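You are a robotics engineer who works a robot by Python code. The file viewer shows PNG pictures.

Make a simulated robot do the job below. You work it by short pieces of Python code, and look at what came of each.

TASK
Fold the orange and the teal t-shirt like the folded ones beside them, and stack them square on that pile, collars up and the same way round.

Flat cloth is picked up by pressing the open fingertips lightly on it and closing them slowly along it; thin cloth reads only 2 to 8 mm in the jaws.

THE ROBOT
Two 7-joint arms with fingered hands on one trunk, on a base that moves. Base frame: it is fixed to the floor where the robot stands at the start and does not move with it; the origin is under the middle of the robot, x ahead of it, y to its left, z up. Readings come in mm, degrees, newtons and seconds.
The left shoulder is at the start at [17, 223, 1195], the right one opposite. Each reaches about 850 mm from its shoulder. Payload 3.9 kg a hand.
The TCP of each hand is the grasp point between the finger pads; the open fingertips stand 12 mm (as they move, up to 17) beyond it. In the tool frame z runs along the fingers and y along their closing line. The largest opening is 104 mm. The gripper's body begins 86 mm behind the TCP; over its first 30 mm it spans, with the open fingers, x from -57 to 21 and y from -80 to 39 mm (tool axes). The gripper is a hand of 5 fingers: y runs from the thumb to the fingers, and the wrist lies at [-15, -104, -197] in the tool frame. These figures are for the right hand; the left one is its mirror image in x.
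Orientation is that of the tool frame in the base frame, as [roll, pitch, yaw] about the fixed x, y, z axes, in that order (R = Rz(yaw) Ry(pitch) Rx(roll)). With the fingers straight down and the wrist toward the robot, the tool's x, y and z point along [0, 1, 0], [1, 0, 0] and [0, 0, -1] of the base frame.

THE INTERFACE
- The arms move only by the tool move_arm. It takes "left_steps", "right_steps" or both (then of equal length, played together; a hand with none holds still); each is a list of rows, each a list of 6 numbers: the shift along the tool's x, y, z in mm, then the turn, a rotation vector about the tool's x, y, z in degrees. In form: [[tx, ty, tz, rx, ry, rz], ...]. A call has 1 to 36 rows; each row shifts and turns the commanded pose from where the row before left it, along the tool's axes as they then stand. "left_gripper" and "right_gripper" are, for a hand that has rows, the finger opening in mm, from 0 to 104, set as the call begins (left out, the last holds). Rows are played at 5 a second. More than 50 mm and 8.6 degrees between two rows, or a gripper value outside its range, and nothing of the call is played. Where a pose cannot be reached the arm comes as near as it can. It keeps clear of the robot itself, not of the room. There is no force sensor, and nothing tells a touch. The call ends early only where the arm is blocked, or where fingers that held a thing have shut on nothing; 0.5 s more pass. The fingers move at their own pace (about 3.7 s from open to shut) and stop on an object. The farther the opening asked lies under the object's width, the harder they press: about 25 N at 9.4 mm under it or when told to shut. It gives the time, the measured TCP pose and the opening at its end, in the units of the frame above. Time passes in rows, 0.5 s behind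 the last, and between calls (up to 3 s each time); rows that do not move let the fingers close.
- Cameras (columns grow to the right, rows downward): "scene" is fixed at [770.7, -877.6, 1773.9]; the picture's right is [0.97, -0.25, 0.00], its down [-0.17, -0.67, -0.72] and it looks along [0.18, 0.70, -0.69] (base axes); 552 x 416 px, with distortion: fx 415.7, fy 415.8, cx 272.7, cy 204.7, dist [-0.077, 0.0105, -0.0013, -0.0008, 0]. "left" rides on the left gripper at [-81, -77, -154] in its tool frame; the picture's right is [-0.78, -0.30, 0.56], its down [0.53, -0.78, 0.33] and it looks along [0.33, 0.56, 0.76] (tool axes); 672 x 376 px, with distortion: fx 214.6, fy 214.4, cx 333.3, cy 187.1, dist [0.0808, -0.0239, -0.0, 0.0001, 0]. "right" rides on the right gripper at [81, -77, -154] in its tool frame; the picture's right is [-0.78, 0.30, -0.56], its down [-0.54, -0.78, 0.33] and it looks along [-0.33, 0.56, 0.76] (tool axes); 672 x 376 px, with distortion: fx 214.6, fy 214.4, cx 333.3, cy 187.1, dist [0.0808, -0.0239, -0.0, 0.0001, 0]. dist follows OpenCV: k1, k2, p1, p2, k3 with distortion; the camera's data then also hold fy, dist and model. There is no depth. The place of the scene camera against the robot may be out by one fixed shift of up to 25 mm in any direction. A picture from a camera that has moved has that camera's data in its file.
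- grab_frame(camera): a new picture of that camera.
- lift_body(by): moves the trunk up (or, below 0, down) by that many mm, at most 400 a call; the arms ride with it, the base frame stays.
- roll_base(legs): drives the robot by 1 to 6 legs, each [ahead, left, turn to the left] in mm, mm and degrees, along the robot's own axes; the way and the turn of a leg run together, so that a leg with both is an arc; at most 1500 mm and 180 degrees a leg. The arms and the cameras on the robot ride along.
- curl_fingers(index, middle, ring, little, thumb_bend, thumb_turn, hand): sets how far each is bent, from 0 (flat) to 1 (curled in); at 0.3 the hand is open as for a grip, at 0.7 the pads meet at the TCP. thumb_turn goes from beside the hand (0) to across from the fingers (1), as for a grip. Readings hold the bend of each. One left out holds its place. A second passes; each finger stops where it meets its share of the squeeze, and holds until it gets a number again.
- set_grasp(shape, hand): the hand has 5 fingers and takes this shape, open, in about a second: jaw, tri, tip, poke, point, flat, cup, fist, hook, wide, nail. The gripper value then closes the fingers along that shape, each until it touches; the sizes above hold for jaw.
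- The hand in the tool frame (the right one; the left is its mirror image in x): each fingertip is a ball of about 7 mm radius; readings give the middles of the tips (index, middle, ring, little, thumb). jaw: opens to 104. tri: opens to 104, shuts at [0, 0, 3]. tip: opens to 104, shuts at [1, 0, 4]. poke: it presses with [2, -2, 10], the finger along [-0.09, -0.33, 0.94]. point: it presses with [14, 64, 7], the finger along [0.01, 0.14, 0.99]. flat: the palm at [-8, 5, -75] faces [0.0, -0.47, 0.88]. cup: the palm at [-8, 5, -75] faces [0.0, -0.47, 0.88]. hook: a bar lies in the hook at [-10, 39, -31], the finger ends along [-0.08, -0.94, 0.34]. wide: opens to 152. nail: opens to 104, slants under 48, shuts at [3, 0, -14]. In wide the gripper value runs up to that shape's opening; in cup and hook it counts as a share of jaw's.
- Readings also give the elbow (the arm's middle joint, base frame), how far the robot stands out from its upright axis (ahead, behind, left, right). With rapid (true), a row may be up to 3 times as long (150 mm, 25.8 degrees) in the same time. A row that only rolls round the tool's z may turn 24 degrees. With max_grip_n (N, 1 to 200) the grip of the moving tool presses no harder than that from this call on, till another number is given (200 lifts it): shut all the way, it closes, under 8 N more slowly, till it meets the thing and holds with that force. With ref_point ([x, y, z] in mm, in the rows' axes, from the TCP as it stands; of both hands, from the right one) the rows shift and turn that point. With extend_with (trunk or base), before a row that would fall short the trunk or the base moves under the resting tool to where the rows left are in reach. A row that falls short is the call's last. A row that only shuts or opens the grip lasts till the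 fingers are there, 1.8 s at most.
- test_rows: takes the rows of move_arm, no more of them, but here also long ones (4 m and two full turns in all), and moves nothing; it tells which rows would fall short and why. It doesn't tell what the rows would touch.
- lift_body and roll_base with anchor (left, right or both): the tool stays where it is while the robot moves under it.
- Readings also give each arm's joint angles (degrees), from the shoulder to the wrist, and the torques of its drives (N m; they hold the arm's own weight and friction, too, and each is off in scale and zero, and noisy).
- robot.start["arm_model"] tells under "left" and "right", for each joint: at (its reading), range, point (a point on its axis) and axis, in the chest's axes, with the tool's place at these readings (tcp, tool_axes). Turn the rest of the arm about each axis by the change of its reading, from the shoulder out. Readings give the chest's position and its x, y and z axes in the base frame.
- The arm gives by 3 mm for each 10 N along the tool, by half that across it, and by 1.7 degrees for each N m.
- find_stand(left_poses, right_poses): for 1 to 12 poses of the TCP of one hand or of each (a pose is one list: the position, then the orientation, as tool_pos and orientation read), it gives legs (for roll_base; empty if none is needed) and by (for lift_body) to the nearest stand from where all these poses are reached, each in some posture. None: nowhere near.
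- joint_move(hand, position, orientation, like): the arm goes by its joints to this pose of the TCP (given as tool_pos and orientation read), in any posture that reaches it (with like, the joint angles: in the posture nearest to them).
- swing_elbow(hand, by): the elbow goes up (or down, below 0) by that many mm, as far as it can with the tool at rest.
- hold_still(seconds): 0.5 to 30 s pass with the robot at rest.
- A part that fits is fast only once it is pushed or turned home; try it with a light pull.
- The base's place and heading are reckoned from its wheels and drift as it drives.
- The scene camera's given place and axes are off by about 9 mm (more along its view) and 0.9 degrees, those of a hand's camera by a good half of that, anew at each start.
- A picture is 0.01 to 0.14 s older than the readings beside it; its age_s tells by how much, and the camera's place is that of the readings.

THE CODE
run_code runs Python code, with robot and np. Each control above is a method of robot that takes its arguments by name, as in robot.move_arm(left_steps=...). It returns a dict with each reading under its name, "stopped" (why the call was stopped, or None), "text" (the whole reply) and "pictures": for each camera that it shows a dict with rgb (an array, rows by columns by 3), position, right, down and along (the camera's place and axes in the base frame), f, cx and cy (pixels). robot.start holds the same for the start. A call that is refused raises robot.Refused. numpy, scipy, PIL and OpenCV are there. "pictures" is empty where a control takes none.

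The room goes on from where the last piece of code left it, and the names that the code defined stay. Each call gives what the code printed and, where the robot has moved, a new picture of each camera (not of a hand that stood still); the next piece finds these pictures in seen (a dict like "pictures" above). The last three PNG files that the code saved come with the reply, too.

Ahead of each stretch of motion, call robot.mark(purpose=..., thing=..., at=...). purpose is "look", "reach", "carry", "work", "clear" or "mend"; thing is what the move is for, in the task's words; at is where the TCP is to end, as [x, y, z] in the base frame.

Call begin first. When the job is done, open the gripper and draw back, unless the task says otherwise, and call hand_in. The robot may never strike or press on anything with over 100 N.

Request:
begin()

```text
The code runs in /workdir/runs/start0.
time_s: 0.0
left_tool_pos: [423.8, 102.5, 1013.7]
left_orientation: [-179.9, 0.0, 90.0]
left_gripper_width: 103.7
left_shape: jaw
left_bend: [0.3, 0.3, 0.3, 0.3, 0.3, 0.97]
left_fingertips: [[-6.0, 57.8, 2.2], [10.6, 58.8, 4.6], [27.8, 59.8, -0.2], [42.7, 56.6, -18.7], [0.0, -59.1, 2.1]]
left_joint angles: [67.5, 34.2, -59.9, 126.6, 44.1, -106.5, 71.7]
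left_joint torques: [13.46, 0.68, 6.59, 1.77, -0.58, 0.26, -0.08]
left_elbow: [278.0, 393.0, 1090.0]
right_tool_pos: [395.5, -282.1, 1020.7]
right_orientation: [180.0, -0.1, 90.0]
right_gripper_width: 103.7
right_shape: jaw
right_bend: [0.3, 0.3, 0.3, 0.3, 0.3, 0.97]
right_fingertips: [[5.9, 58.7, 3.2], [-11.8, 58.7, 4.3], [-28.2, 58.9, 0.3], [-42.7, 57.2, -18.7], [0.0, -58.9, 3.0]]
right_joint angles: [-20.9, 124.6, 14.3, 134.1, 64.2, -43.4, 78.2]
right_joint torques: [7.84, 8.66, 4.49, -2.61, -0.52, 0.15, 0.04]
right_elbow: [108.0, -490.0, 1364.0]
trunk travel left (down, up): [-310.0, 81.0]
robot x, y, heading: [0.4, -1.5, 0.0]
stands out: [500.0, 360.0, 470.0, 570.0]
chest position: [-21.9, -1.0, 1195.6]
chest axes: [[0.9997, 0.0, -0.0261], [0.0, 1.0, 0.0008], [0.0261, -0.0008, 0.9997]]
at 0 s; pictures: scene, right, left
```

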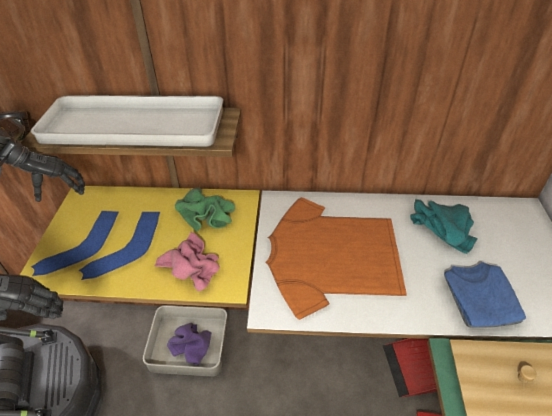

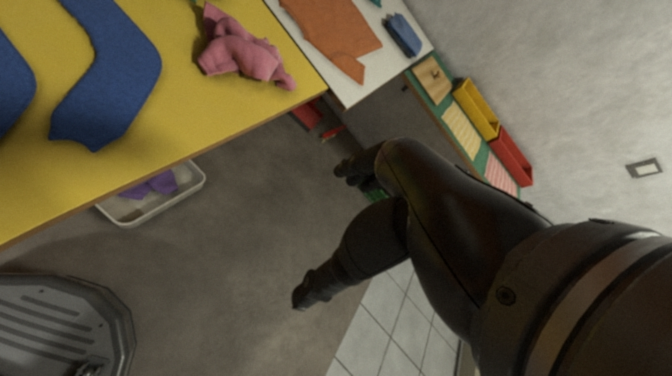

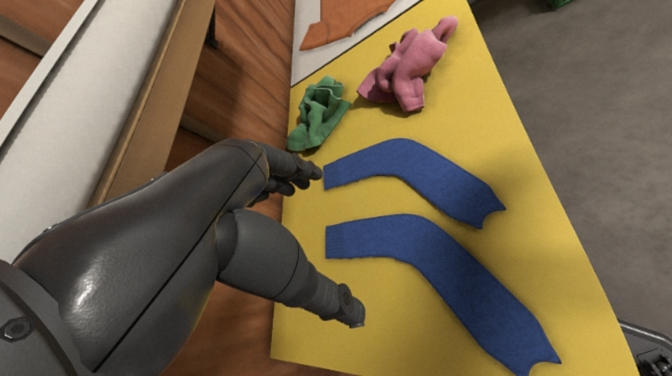

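```python
import cv2, os, json
from PIL import Image
print(os.getcwd())
print(robot.start.keys())
for k,v in robot.start.items():
    if k not in('pictures','text'): print(k, v)
P=robot.start['pictures']
for c in P:
    print(c,{k:v for k,v in P[c].items() if k!='rgb'})
im=P['scene']['rgb']
Image.fromarray(im).resize((1656,1248),Image.LANCZOS).save('s0.png')
Image.fromarray(im[170:360,230:552]).resize((1610,950),Image.LANCZOS).save('s1.png')
```

```text
/workdir/runs/start0
dict_keys(['stopped', 'text', 'time_s', 'left_tool_pos', 'left_orientation', 'left_gripper_width', 'left_shape', 'left_bend', 'left_fingertips', 'left_joint angles', 'left_joint torques', 'left_elbow', 'right_tool_pos', 'right_orientation', 'right_gripper_width', 'right_shape', 'right_bend', 'right_fingertips', 'right_joint angles', 'right_joint torques', 'right_elbow', 'trunk travel left (down, up)', 'robot x, y, heading', 'stands out', 'chest position', 'chest axes', 'pictures', 'arm_model'])
stopped None
time_s 0.0
left_tool_pos [423.8, 102.5, 1013.7]
left_orientation [-179.9, 0.0, 90.0]
left_gripper_width 103.7
left_shape jaw
left_bend [0.3, 0.3, 0.3, 0.3, 0.3, 0.97]
left_fingertips [[-6.0, 57.8, 2.2], [10.6, 58.8, 4.6], [27.8, 59.8, -0.2], [42.7, 56.6, -18.7], [0.0, -59.1, 2.1]]
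left_joint angles [67.5, 34.2, -59.9, 126.6, 44.1, -106.5, 71.7]
left_joint torques [13.46, 0.68, 6.59, 1.77, -0.58, 0.26, -0.08]
left_elbow [278.0, 393.0, 1090.0]
right_tool_pos [395.5, -282.1, 1020.7]
right_orientation [180.0, -0.1, 90.0]
right_gripper_width 103.7
right_shape jaw
right_bend [0.3, 0.3, 0.3, 0.3, 0.3, 0.97]
right_fingertips [[5.9, 58.7, 3.2], [-11.8, 58.7, 4.3], [-28.2, 58.9, 0.3], [-42.7, 57.2, -18.7], [0.0, -58.9, 3.0]]
right_joint angles [-20.9, 124.6, 14.3, 134.1, 64.2, -43.4, 78.2]
right_joint torques [7.84, 8.66, 4.49, -2.61, -0.52, 0.15, 0.04]
right_elbow [108.0, -490.0, 1364.0]
trunk travel left (down, up) [-310.0, 81.0]
robot x, y, heading [0.4, -1.5, 0.0]
stands out [500.0, 360.0, 470.0, 570.0]
chest position [-21.9, -1.0, 1195.6]
chest axes [[0.9997, 0.0, -0.0261], [0.0, 1.0, 0.0008], [0.0261, -0.0008, 0.9997]]
arm_model {'left': {'at': [67.51, 34.23, -59.94, 126.58, 44.11, -106.54, 71.68], 'range': [[-66.0, 170.0], [-23.0, 147.0], [-147.0, 147.0], [2.0, 144.0], [-164.0, 164.0], [-115.0, 115.0], [-172.0, 172.0]], 'point': [[39.3, 154.5, 0.5], [39.3, 224.0, 0.4], [114.4, 279.3, -30.7], [302.4, 393.9, -97.6], [328.1, 306.4, -59.6], [340.4, 119.3, 25.0], [374.5, 119.3, -18.1]], 'axis': [[0.0, -1.0, 0.0008], [0.3819, 0.0007, 0.9242], [-0.7642, -0.5622, 0.3162], [-0.0701, -0.4149, -0.9072], [-0.0596, 0.9095, -0.4114], [-0.7435, -0.3154, -0.5897], [-0.6216, 0.0006, 0.7833]], 'slides': [False, False, False, False, False, False, False], 'tcp': [449.7, 104.2, -169.5], 'tool_axes': [[-0.0005, 1.0, -0.0012], [0.9997, 0.0005, 0.025], [0.025, -0.0012, -0.9997]]}, 'right': {'at': [-20.86, 124.61, 14.25, 134.05, 64.15, -43.4, 78.17], 'range': [[-66.0, 170.0], [-23.0, 147.0], [-147.0, 147.0], [2.0, 144.0], [-164.0, 164.0], [-115.0, 115.0], [-172.0, 172.0]], 'point':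 [[39.3, -152.6, 0.7], [39.3, -222.1, 0.8], [59.1, -302.9, 53.0], [125.0, -488.8, 171.8], [195.9, -433.6, 130.7], [311.6, -295.4, 31.8], [345.8, -295.4, -11.3]], 'axis': [[0.0, -1.0, 0.0008], [-0.9347, 0.0003, 0.3555], [0.2019, -0.8226, 0.5316], [0.0535, 0.5512, 0.8327], [0.5624, 0.6724, -0.4812], [0.7659, -0.2043, 0.6096], [0.6227, -0.0003, -0.7824]], 'slides': [False, False, False, False, False, False, False], 'tcp': [421.2, -280.4, -162.7], 'tool_axes': [[-0.0003, 1.0, -0.0006], [0.9996, 0.0003, 0.0265], [0.0265, -0.0006, -0.9996]]}}
scene {'position': array([ 770.7, -877.6, 1773.9]), 'right': array([ 0.9678, -0.2518,  0.    ]), 'down': array([-0.1738, -0.6682, -0.7234]), 'along': array([ 0.1822,  0.7001, -0.6904]), 'f': 415.7, 'cx': 272.7, 'cy': 204.7, 'fy': 415.8, 'dist': array([-0.077 ,  0.0105, -0.0013, -0.0008,  0.    ]), 'model': 'radial', 'age_s': 0.024}
right {'position': array([ 317. , -200.2, 1176. ]), 'right': array([ 0.2977, -0.7757,  0.5565]), 'down': array([-0.7758, -0.5362, -0.3325]), 'along': array([ 0.5563, -0.3328, -0.7614]), 'f': 214.6, 'cx': 333.3, 'cy': 187.1, 'fy': 214.4, 'dist': array([ 0.0808, -0.0239, -0.    ,  0.0001,  0.    ]), 'model': 'radial', 'age_s': 0.029}
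left {'position': array([ 346.3,   21.6, 1168. ]), 'right': array([-0.2952, -0.7768, -0.5562]), 'down': array([-0.7786,  0.5329, -0.3313]), 'along': array([ 0.5538,  0.3352, -0.7621]), 'f': 214.6, 'cx': 333.3, 'cy': 187.1, 'fy': 214.4, 'dist': array([ 0.0808, -0.0239, -0.    ,  0.0001,  0.    ]), 'model': 'radial', 'age_s': 0.033}
at 0 s; pictures: s0.png, s1.png
```

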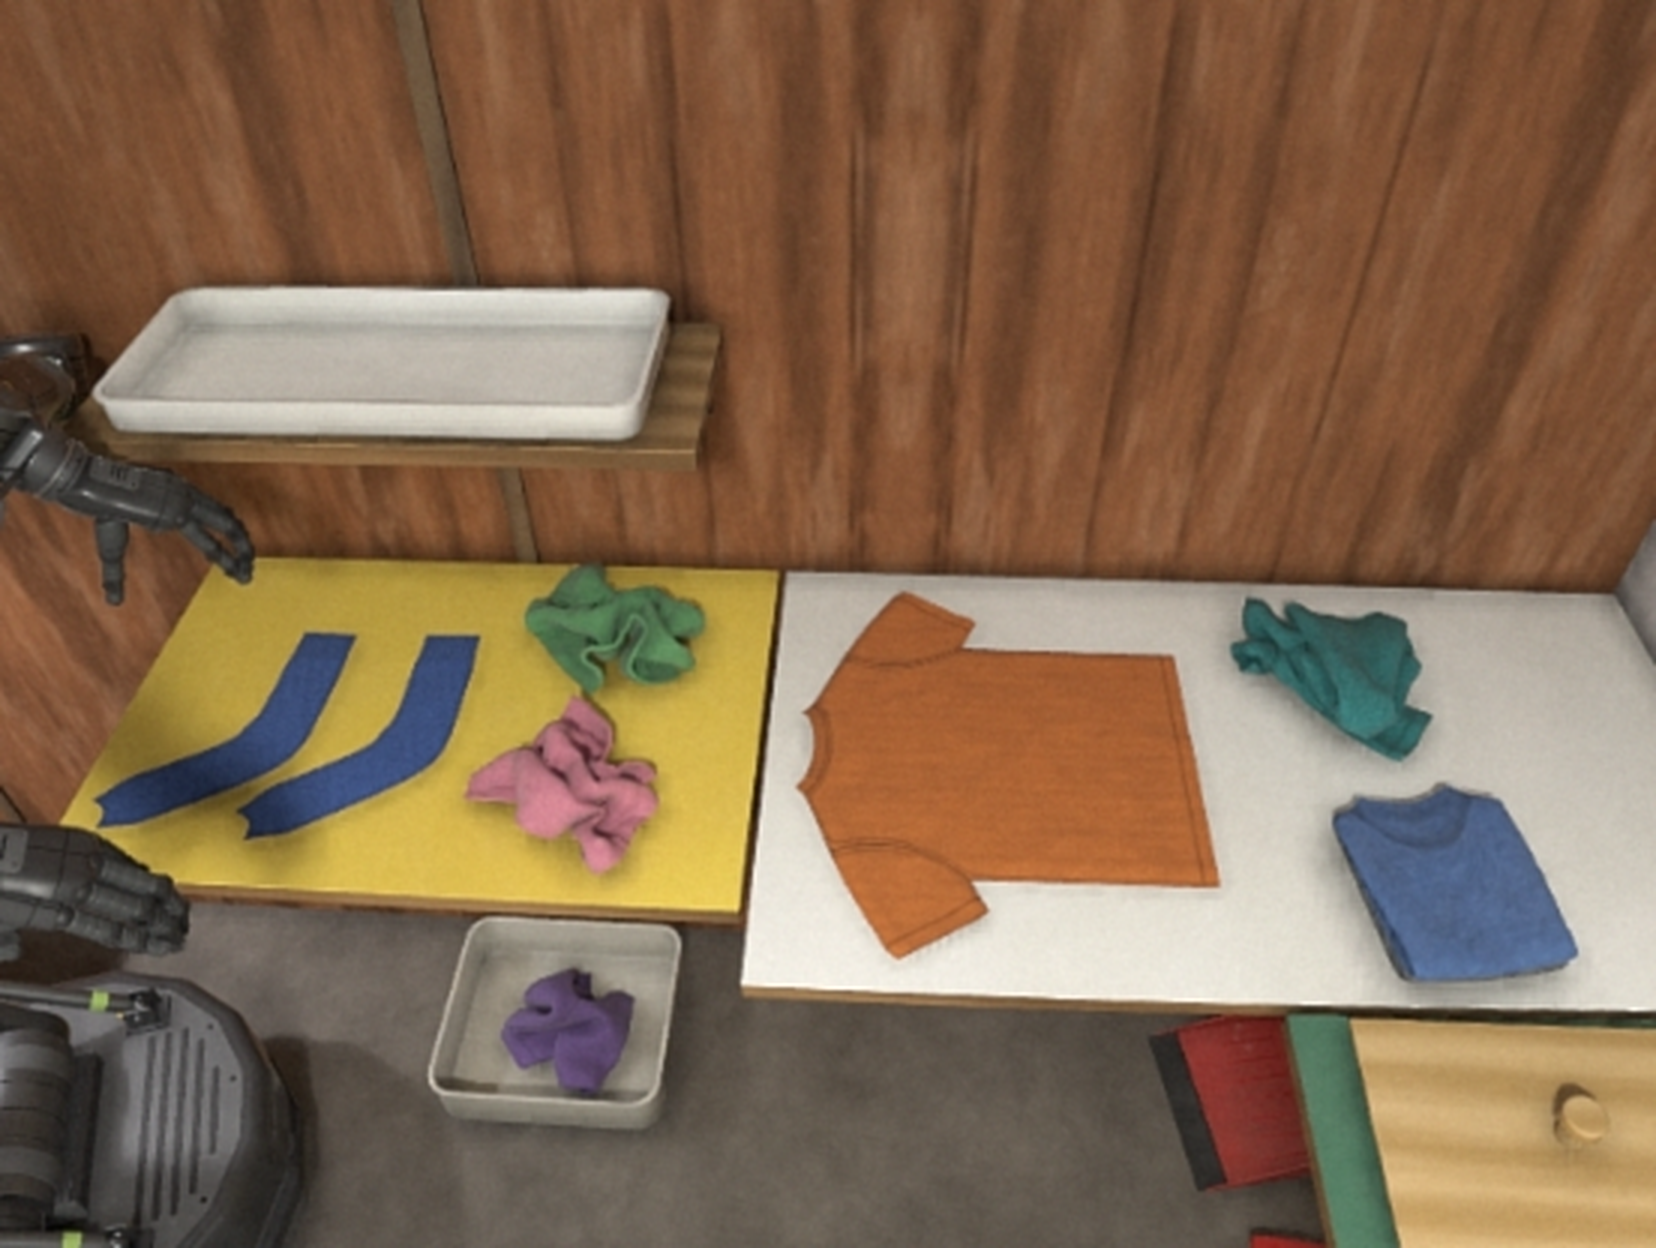

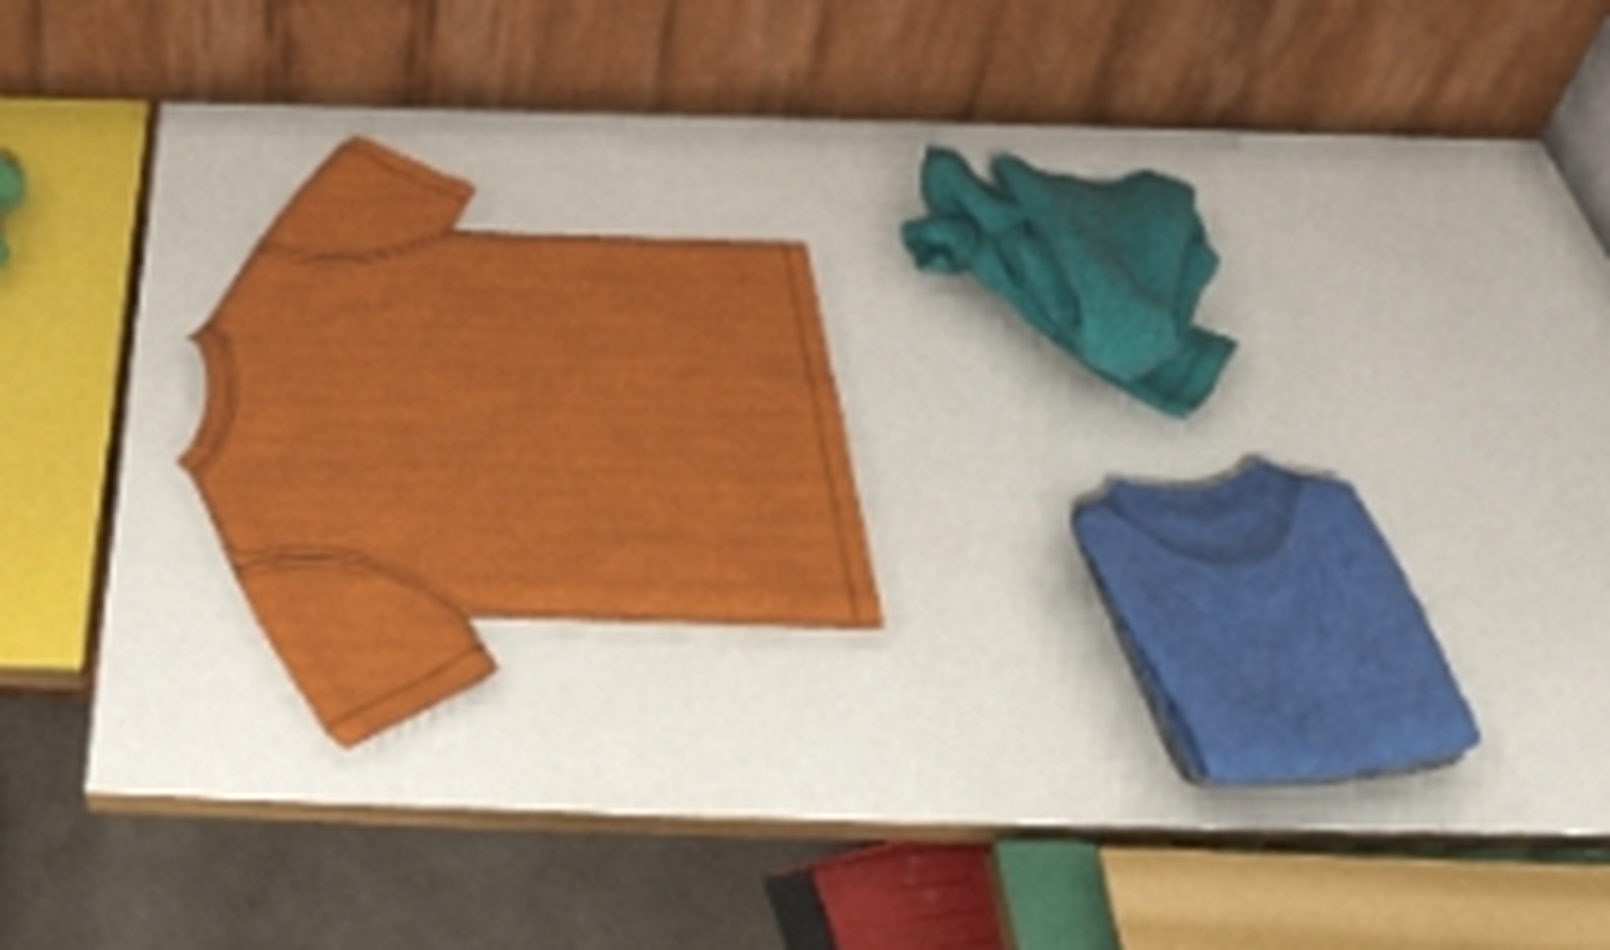

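```python
from scipy.spatial.transform import Rotation as Rot
def camK(c): return np.array([[c['f'],0,c['cx']],[0,c.get('fy',c['f']),c['cy']],[0,0,1.]])
def camR(c):
    M=np.array([c['right'],c['down'],c['along']],float); U,_,Vt=np.linalg.svd(M); return U@Vt
def rays(c,px):
    px=np.asarray(px,float).reshape(-1,1,2)
    u=cv2.undistortPointsIter(px,camK(c),np.asarray(c['dist'],float),None,None,(cv2.TERM_CRITERIA_COUNT|cv2.TERM_CRITERIA_EPS,50,1e-9)).reshape(-1,2)
    d=np.c_[u,np.ones(len(u))]@camR(c)
    return d/np.linalg.norm(d,axis=1,keepdims=True)
def onz(c,px,z):
    d=rays(c,px); p=np.asarray(c['position'],float)
    return p+d*((z-p[2])/d[:,2:3])
def proj(c,X):
    X=np.asarray(X,float).reshape(-1,3)
    q=(X-c['position'])@camR(c).T
    o,_=cv2.projectPoints(q.reshape(-1,1,3),np.zeros(3),np.zeros(3),camK(c),np.asarray(c['dist'],float))
    return o.reshape(-1,2)
def tri(obs):
    A=np.zeros((3,3));b=np.zeros(3);L=[]
    for c,px in obs:
        d=rays(c,px)[0];M=np.eye(3)-np.outer(d,d);A+=M;b+=M@c['position'];L.append((M,c['position']))
    X=np.linalg.solve(A,b)
    return X,[round(float(np.linalg.norm(M@(X-p))),1) for M,p in L]
def crop(c,x0,y0,x1,y1,s,name,grid=True,step=10):
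    im=cv2.resize(c['rgb'][y0:y1,x0:x1],None,fx=s,fy=s,interpolation=cv2.INTER_CUBIC).copy()
    if grid:
        for x in range((x0//step+1)*step,x1,step):
            X=int((x-x0+.5)*s); cv2.line(im,(X,0),(X,8),(255,255,0),1)
            if x%(2*step)==0: cv2.putText(im,str(x),(X-12,22),0,0.45,(255,255,0),1)
        for y in range((y0//step+1)*step,y1,step):
            Y=int((y-y0+.5)*s); cv2.line(im,(0,Y),(8,Y),(255,255,0),1)
            if y%(2*step)==0: cv2.putText(im,str(y),(10,Y+4),0,0.45,(255,255,0),1)
    Image.fromarray(im).save(name)
P0=robot.start['pictures']
crop(P0['left'],260,0,600,376,3,'a.png')
crop(P0['right'],0,0,560,240,3,'b.png')
crop(P0['scene'],0,170,280,330,6,'c.png')
```

```text
at 0 s; pictures: a.png, b.png, c.png
```

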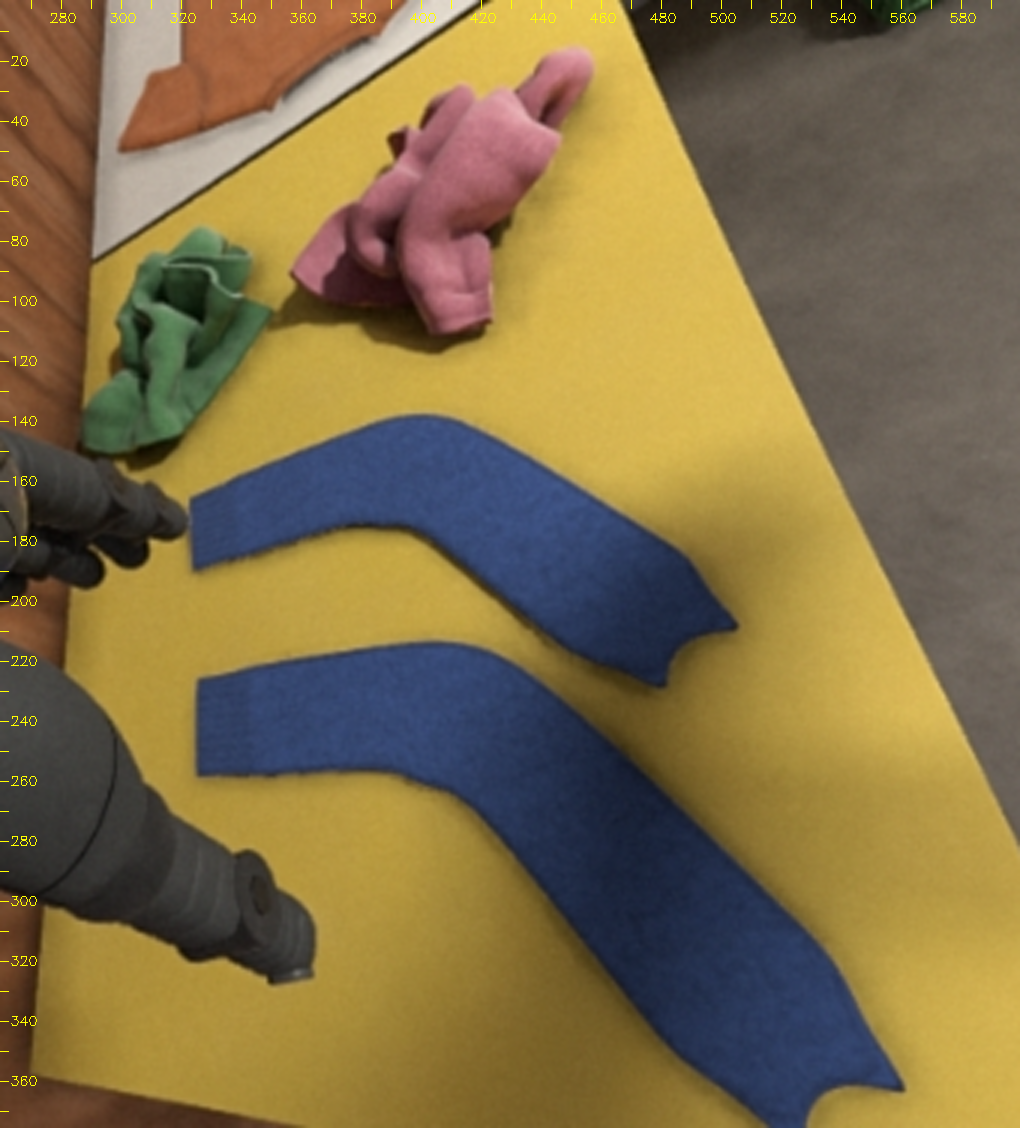

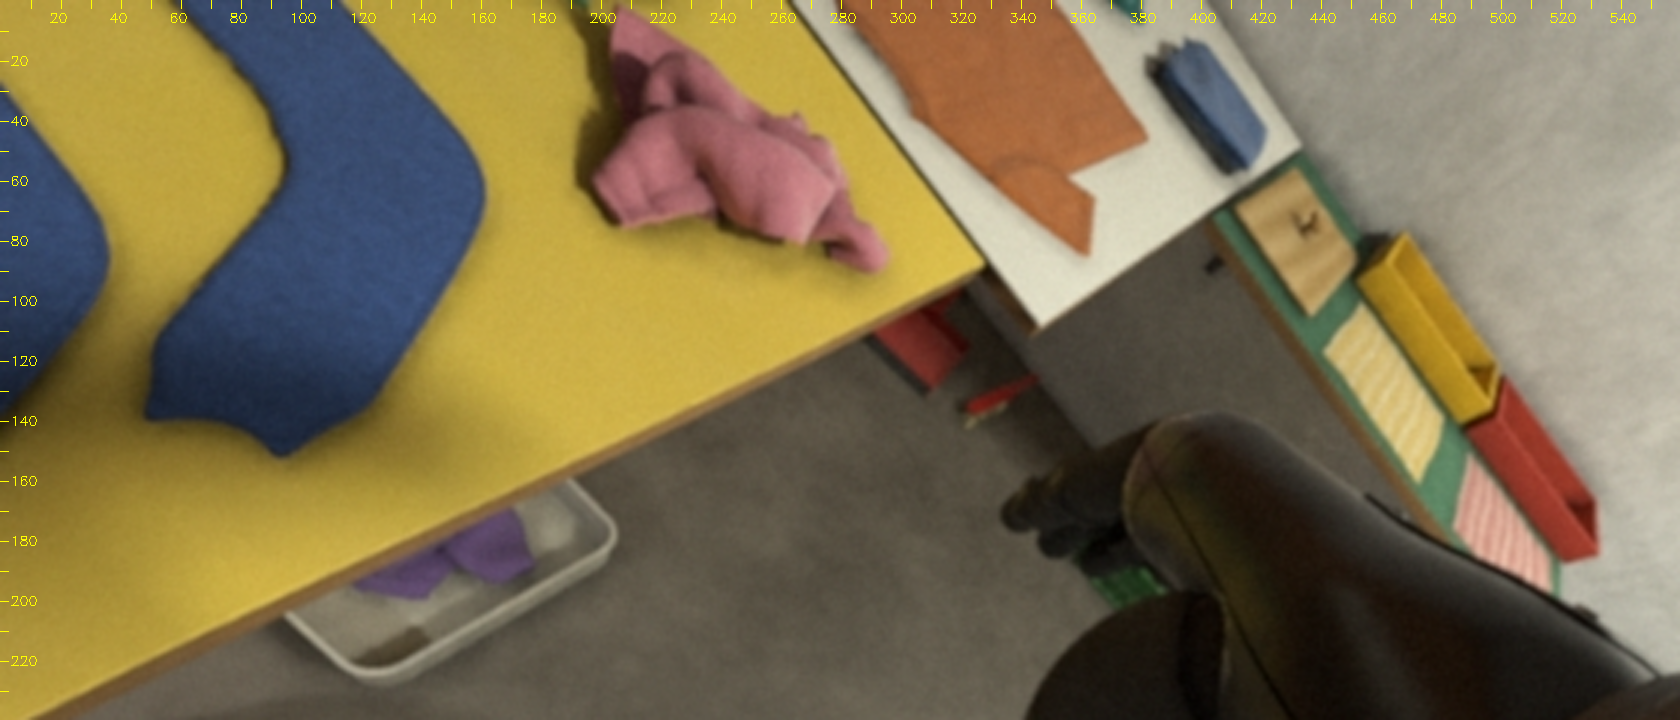

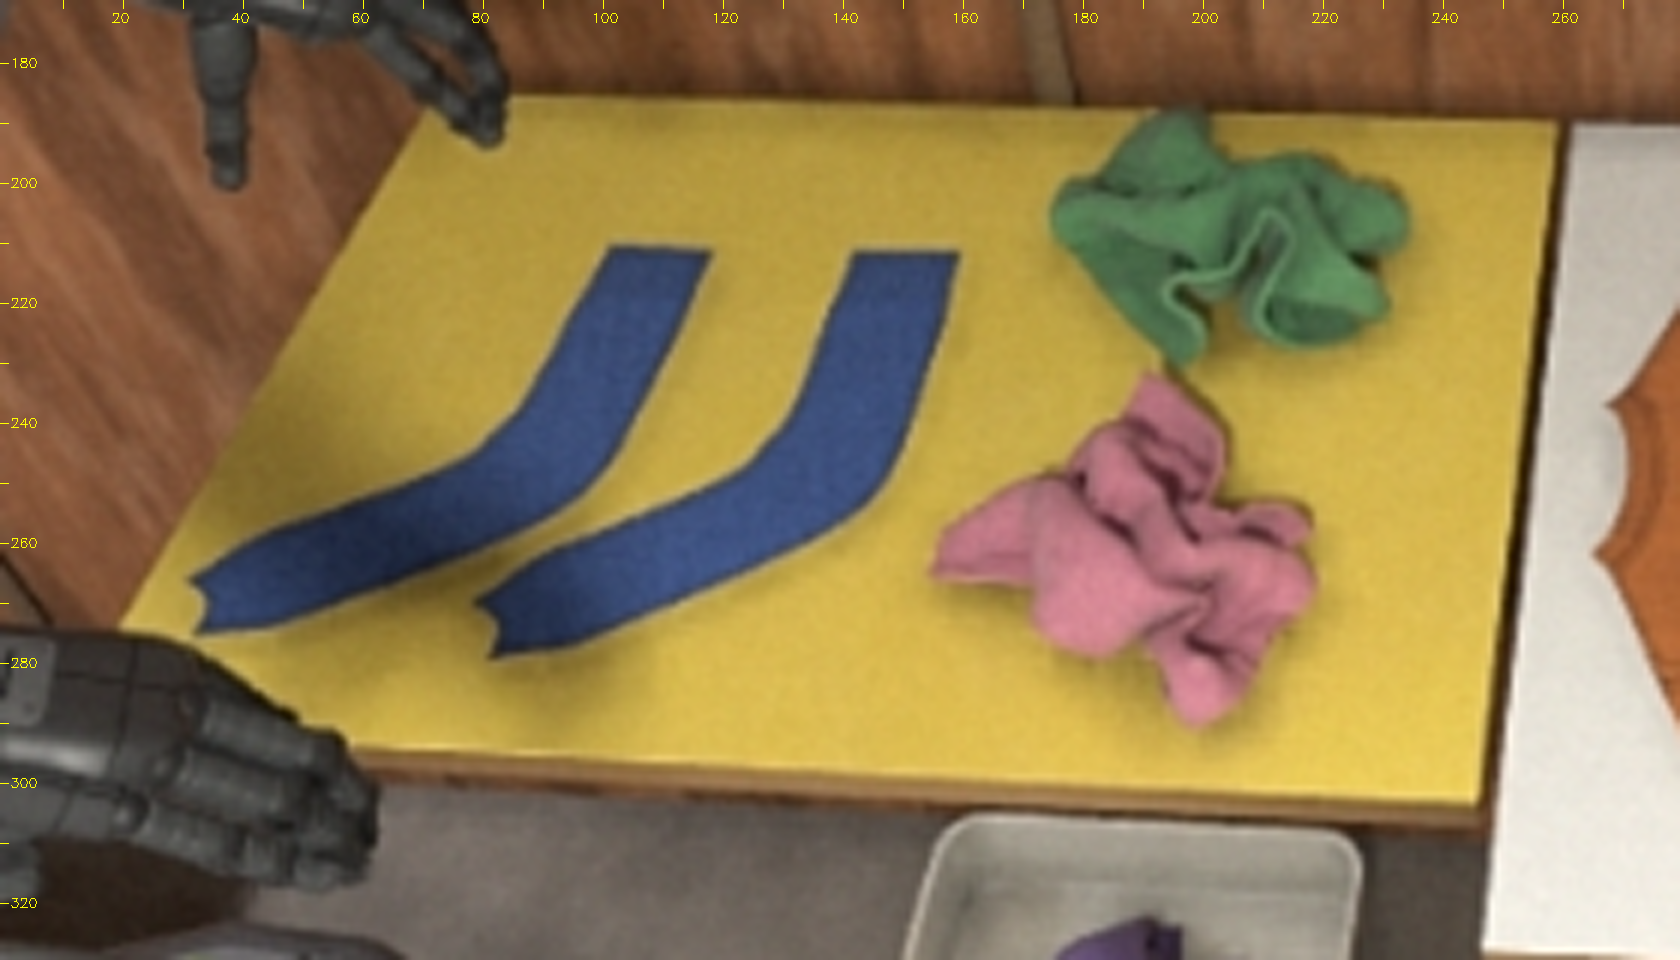

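```python
S,L,R_=P0['scene'],P0['left'],P0['right']
def cp(x,y,x0,y0,s): return (x/s+x0-.5,y/s+y0-.5)
a=lambda x,y:cp(x,y,260,0,3); b=lambda x,y:cp(x,y,0,0,3); c_=lambda x,y:cp(x,y,0,170,6); s1=lambda x,y:cp(x,y,230,170,5)
F={
'sock2 toeA':dict(s=c_(474,601),l=a(664,688),r=b(145,419)),
'sock2 toeB':dict(s=c_(490,659),l=a(739,627),r=b(283,458)),
'sock2 cuffL':dict(s=c_(853,252),l=a(194,572)),
'sock2 cuffR':dict(s=c_(961,253),l=a(190,498)),
'sock1 cuffL':dict(s=c_(610,245),l=a(197,775)),
'sock1 cuffR':dict(s=c_(714,252),l=a(198,680)),
'sock1 toeB':dict(s=c_(194,634),l=a(905,1090)),
'ycorner':dict(s=c_(1478,805),r=b(987,264)),
'wcorner':dict(s=s1(86,793),r=b(1039,328)),
'far sleeve top':dict(s=s1(355,135),l=a(119,151)),
'near sleeve top':dict(s=s1(346,749),r=b(1089,258)),
'near sleeve bot':dict(s=s1(497,668),r=b(1095,198)),
'near hem':dict(s=s1(883,628),r=b(1148,139)),
'ywall':dict(s=c_(1560,121),l=a(92,266)),
'neck far':dict(s=s1(189,336),l=a(274,109)),
}
C={'s':S,'l':L,'r':R_}
for k,v in F.items():
    print(k,*[np.round(x,0) for x in tri([(C[n],p) for n,p in v.items()])])
    if len(v)==3: print('   lr',*tri([(C[n],p) for n,p in v.items() if n!='s']))
```

```text
sock2 toeA [407.  -6. 802.] [11.  5.  7.]
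   lr [409.34555574  -2.74381687 809.31984748] [0.2, 0.2]
sock2 toeB [417. -44. 802.] [11.  4.  8.]
   lr [419.31982929 -40.79200007 810.88584455] [0.2, 0.2]
sock2 cuffL [600. 189. 815.] [12. 12.]
sock2 cuffR [658. 170. 817.] [12. 12.]
sock1 cuffL [467. 233. 813.] [14. 14.]
sock1 cuffR [524. 212. 812.] [13. 13.]
sock1 toeB [259.  13. 782.] [4. 4.]
ycorner [ 860. -246.  800.] [4. 4.]
wcorner [ 847. -317.  795.] [3. 3.]
far sleeve top [1125.  107.  826.] [6. 6.]
near sleeve top [ 984. -332.  803.] [2. 2.]
near sleeve bot [1077. -309.  807.] [1. 1.]
near hem [1294. -341.  804.] [1. 1.]
ywall [1000.  185.  821.] [8. 8.]
neck far [974. -36. 820.] [6. 6.]
at 0 s; pictures: none, as the robot has not moved
```

```python
from scipy.optimize import least_squares
def adj(c,d):
    n=dict(c); Rm=camR(c)@Rot.from_rotvec(np.radians(d[3:6])).as_matrix().T
    n['position']=np.asarray(c['position'])+d[:3]; n['right'],n['down'],n['along']=Rm; return n
def Rof(o): return Rot.from_euler('xyz',o,degrees=True).as_matrix()
st=robot.start
def tips(r,h): return np.array(r[h+'_tool_pos'])+np.array(r[h+'_fingertips'])@Rof(r[h+'_orientation']).T
print(proj(S,tips(st,'left')),proj(S,tips(st,'right')))
print(proj(L,tips(st,'left')),proj(R_,tips(st,'right')))
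keys=[k for k in F if k!='sock1 toeB']
thumbL=c_(228,171)
def res(x):
    cs={'s':adj(S,x[0:6]),'l':adj(L,x[6:12]),'r':adj(R_,x[12:18])}; z=x[18]
    r=[]
    for i,k in enumerate(keys):
        X=np.r_[x[19+2*i:21+2*i],z+(0 if 'corner' in k or 'wall' in k else 2)]
        for n,p in F[k].items(): r+=list((proj(cs[n],X)[0]-p)/0.7)
    r+=list((proj(cs['s'],tips(st,'left')[4])[0]-thumbL)/0.7)
    r+=list(x[0:3]/15)+list(x[3:6]/0.6)+list(x[6:9]/3)+list(x[9:12]/.35)+list(x[12:15]/3)+list(x[15:18]/.35)
    return np.array(r)
x0=np.r_[np.zeros(18),810,np.concatenate([onz(S,F[k]['s'],810)[0,:2] for k in keys])]
sol=least_squares(res,x0); print(np.round(sol.x[:19],2),sol.cost); print(np.round(sol.fun,1))
dS=sol.x[:6]; ZT=sol.x[18]; Sa=adj(S,dS)
def top(c,z,x0,x1,y0,y1,s=1.0,name=None,frame=None,step=50):
    xs=np.arange(x0,x1,1/s); ys=np.arange(y1,y0,-1/s)
    X,Y=np.meshgrid(xs,ys); Pw=np.c_[X.ravel(),Y.ravel(),np.full(X.size,z)]
    if frame is not None: Pw=frame(Pw)
    q=(Pw-c['position'])@camR(c).T
    zz=np.maximum(q[:,2],1); u=q[:,0]/zz; v=q[:,1]/zz; r2=u*u+v*v; k1,k2,p1,p2,k3=c['dist']
    f=1+k1*r2+k2*r2*r2
    ud=u*f+2*p1*u*v+p2*(r2+2*u*u); vd=v*f+p1*(r2+2*v*v)+2*p2*u*v
    mx=(ud*c['f']+c['cx']); my=(vd*c['fy']+c['cy']); bad=(q[:,2]<1)|(r2>3.6); mx[bad]=-9
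    im=cv2.remap(c['rgb'],mx.reshape(X.shape).astype('f4'),my.reshape(X.shape).astype('f4'),cv2.INTER_CUBIC)
    if name:
        g=im.copy()
        for x in range(int(np.ceil(x0/step))*step,int(x1),step):
            X_=int((x-x0)*s); cv2.line(g,(X_,0),(X_,g.shape[0]),(255,255,0),1)
        for y in range(int(np.ceil(y0/step))*step,int(y1),step):
            Y_=int((y1-y)*s); cv2.line(g,(0,Y_),(g.shape[1],Y_),(255,255,0),1)
        g=cv2.addWeighted(g,.3,im,.7,0)
        for x in range(int(np.ceil(x0/step))*step,int(x1),step): cv2.putText(g,str(x),(int((x-x0)*s)+2,14),0,0.42,(255,0,0),1)
        for y in range(int(np.ceil(y0/step))*step,int(y1),step): cv2.putText(g,str(y),(2,int((y1-y)*s)-2),0,0.42,(255,0,0),1)
        Image.fromarray(g).save(name)
    return im
_=top(Sa,ZT,100,2100,-800,400,0.8,'a.png',step=100)
```

```text
[[ 86.5492484  187.21175911]
 [ 87.54153144 184.0717179 ]
 [ 87.78120805 178.96225587]
 [ 85.05684369 170.96792179]
 [ 44.21755734 192.77081223]] [[ 62.71137195 296.40968459]
 [ 62.15160119 303.42449246]
 [ 60.87961391 308.77264806]
 [ 56.10202386 309.79345948]
 [  6.86620369 309.11400081]]
[[322.51427725 173.86514109]
 [311.68890096 182.69359627]
 [296.63887496 189.08448041]
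 [274.06102117 193.39974851]
 [359.42382544 299.82284694]] [[344.49298242 174.55751573]
 [356.45312058 184.16597063]
 [370.16144053 190.98927211]
 [392.90015255 193.9261881 ]
 [307.4521465  299.24885791]]
[ 1.2300e+00 -4.6700e+00  1.7300e+00  3.5000e-01  3.3000e-01 -1.2500e+00
  5.4800e+00  3.7000e-01 -7.6000e+00 -2.0000e-01  5.5000e-01  3.8000e-01
  2.7000e-01 -2.1000e+00  1.9700e+00 -2.5000e-01 -6.0000e-02 -9.0000e-02
  8.0172e+02] 17.670310485535957
[-0.9  0.7 -0.3 -0.3 -0.  -0.  -0.4  0.2 -0.2 -0.3 -0.1  0.2 -0.1 -0.4
  0.2 -0.1  0.4 -0.5  0.5  0.3 -0.1 -0.5  0.2 -0.  -0.3 -0.8  0.3 -0.2
 -0.3 -0.2  0.5 -0.2 -0.9 -0.4  1.6 -0.8  0.4  0.5 -0.   0.6  0.2  0.
 -0.3  0.2  0.5  0.4 -1.3  0.4 -0.  -0.2  0.2  0.2  0.  -0.1  0.1  0.
  0.4  0.3  0.2  0.5  1.4  0.9  0.1 -0.3  0.1  0.6  0.6 -2.1  1.8  0.1
 -2.5 -0.6  1.6  1.1  0.1 -0.7  0.7 -0.7 -0.2 -0.3]
at 0 s; pictures: a.png
```

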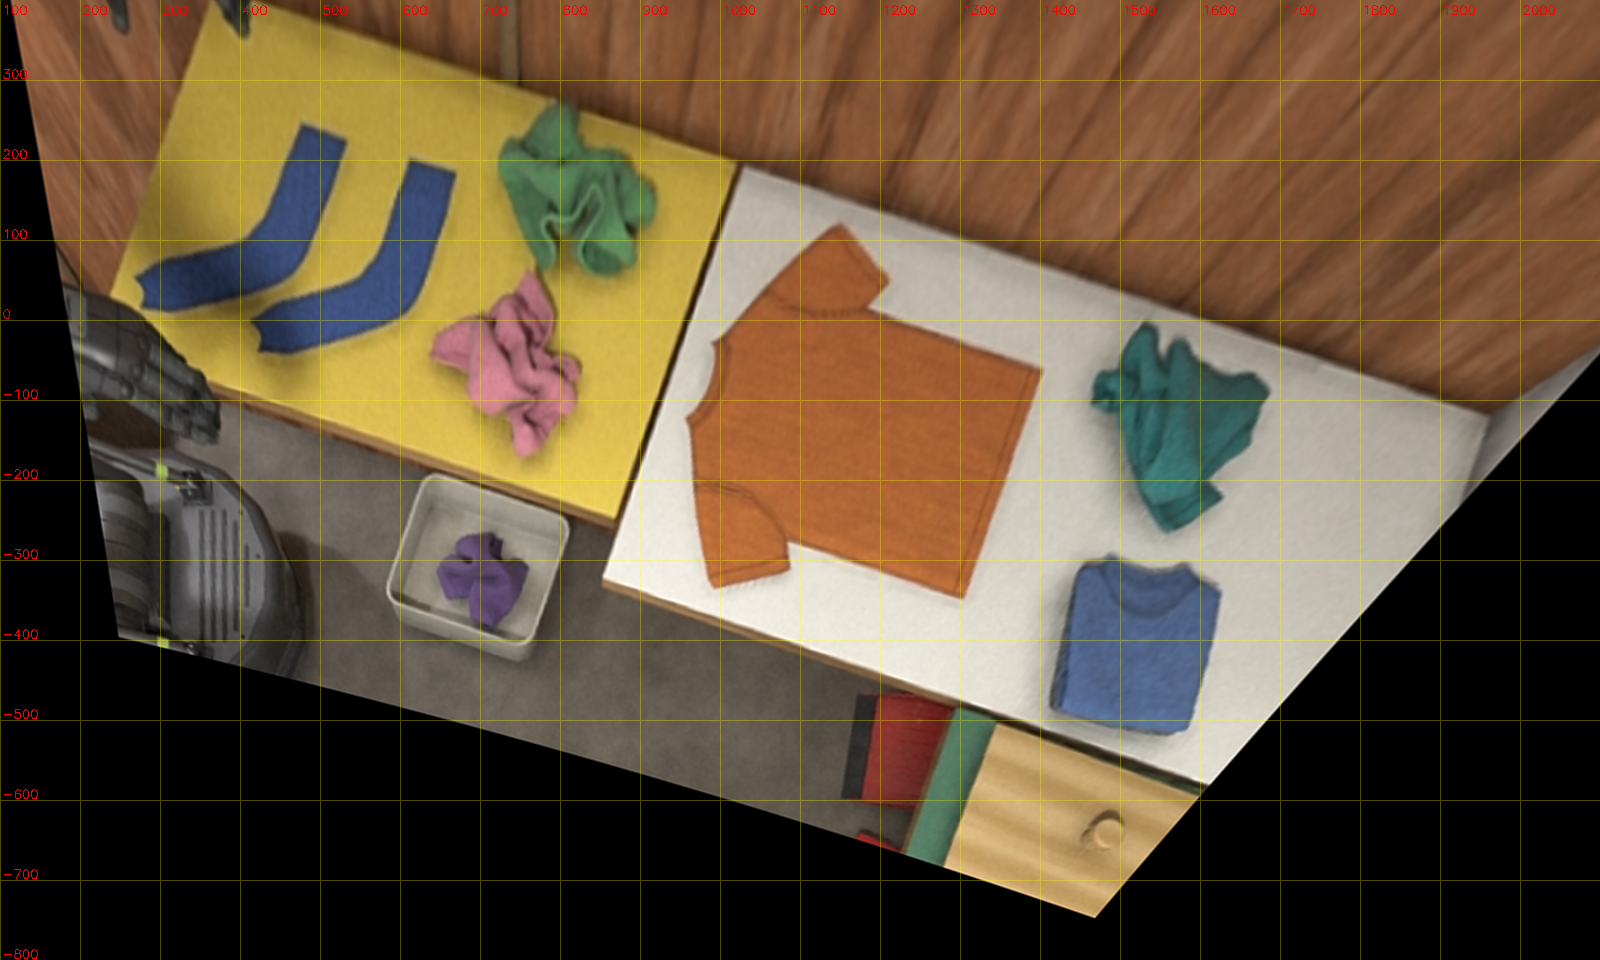

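```python
A0=onz(Sa,s1(86,793),ZT)[0]; A1=onz(Sa,s1(1600,832),ZT)[0]; B0=onz(Sa,s1(163,104),ZT)[0]; B1=onz(Sa,s1(1540,140),ZT)[0]
print(A0,A1,B0,B1,np.degrees(np.arctan2(*(A1-A0)[1::-1])),np.degrees(np.arctan2(*(B1-B0)[1::-1])),np.degrees(np.arctan2(*(B0-A0)[1::-1])))
TH=np.radians(-18.7); O=A0[:2].copy()
RT=np.array([[np.cos(TH),-np.sin(TH),0],[np.sin(TH),np.cos(TH),0],[0,0,1]])
def T2W(p): return np.asarray(p,float)@RT.T+np.r_[O,0]
def W2T(p): return (np.asarray(p,float)-np.r_[O,0])@RT
print('robot',W2T([0,0,0]))
_=top(Sa,ZT,-100,1050,-250,620,1.4,'a.png',frame=T2W,step=50)
_=top(Sa,30,-1300,1200,-900,900,0.6,'b.png',frame=T2W,step=100)
_=top(R_,30,-1300,1200,-1400,900,0.6,'c.png',frame=T2W,step=100)
```

```text
[ 853.01036166 -322.28214047  801.72146208] [1607.70098564 -577.76609209  801.72146208] [1030.29153774  191.68306     801.72146208] [1962.39016911 -119.95925471  801.72146208] -18.702402312693263 -18.487089608193738 70.9692335650298
robot [-911.30802246   31.78275273    0.        ]
at 0 s; pictures: a.png, b.png, c.png
```

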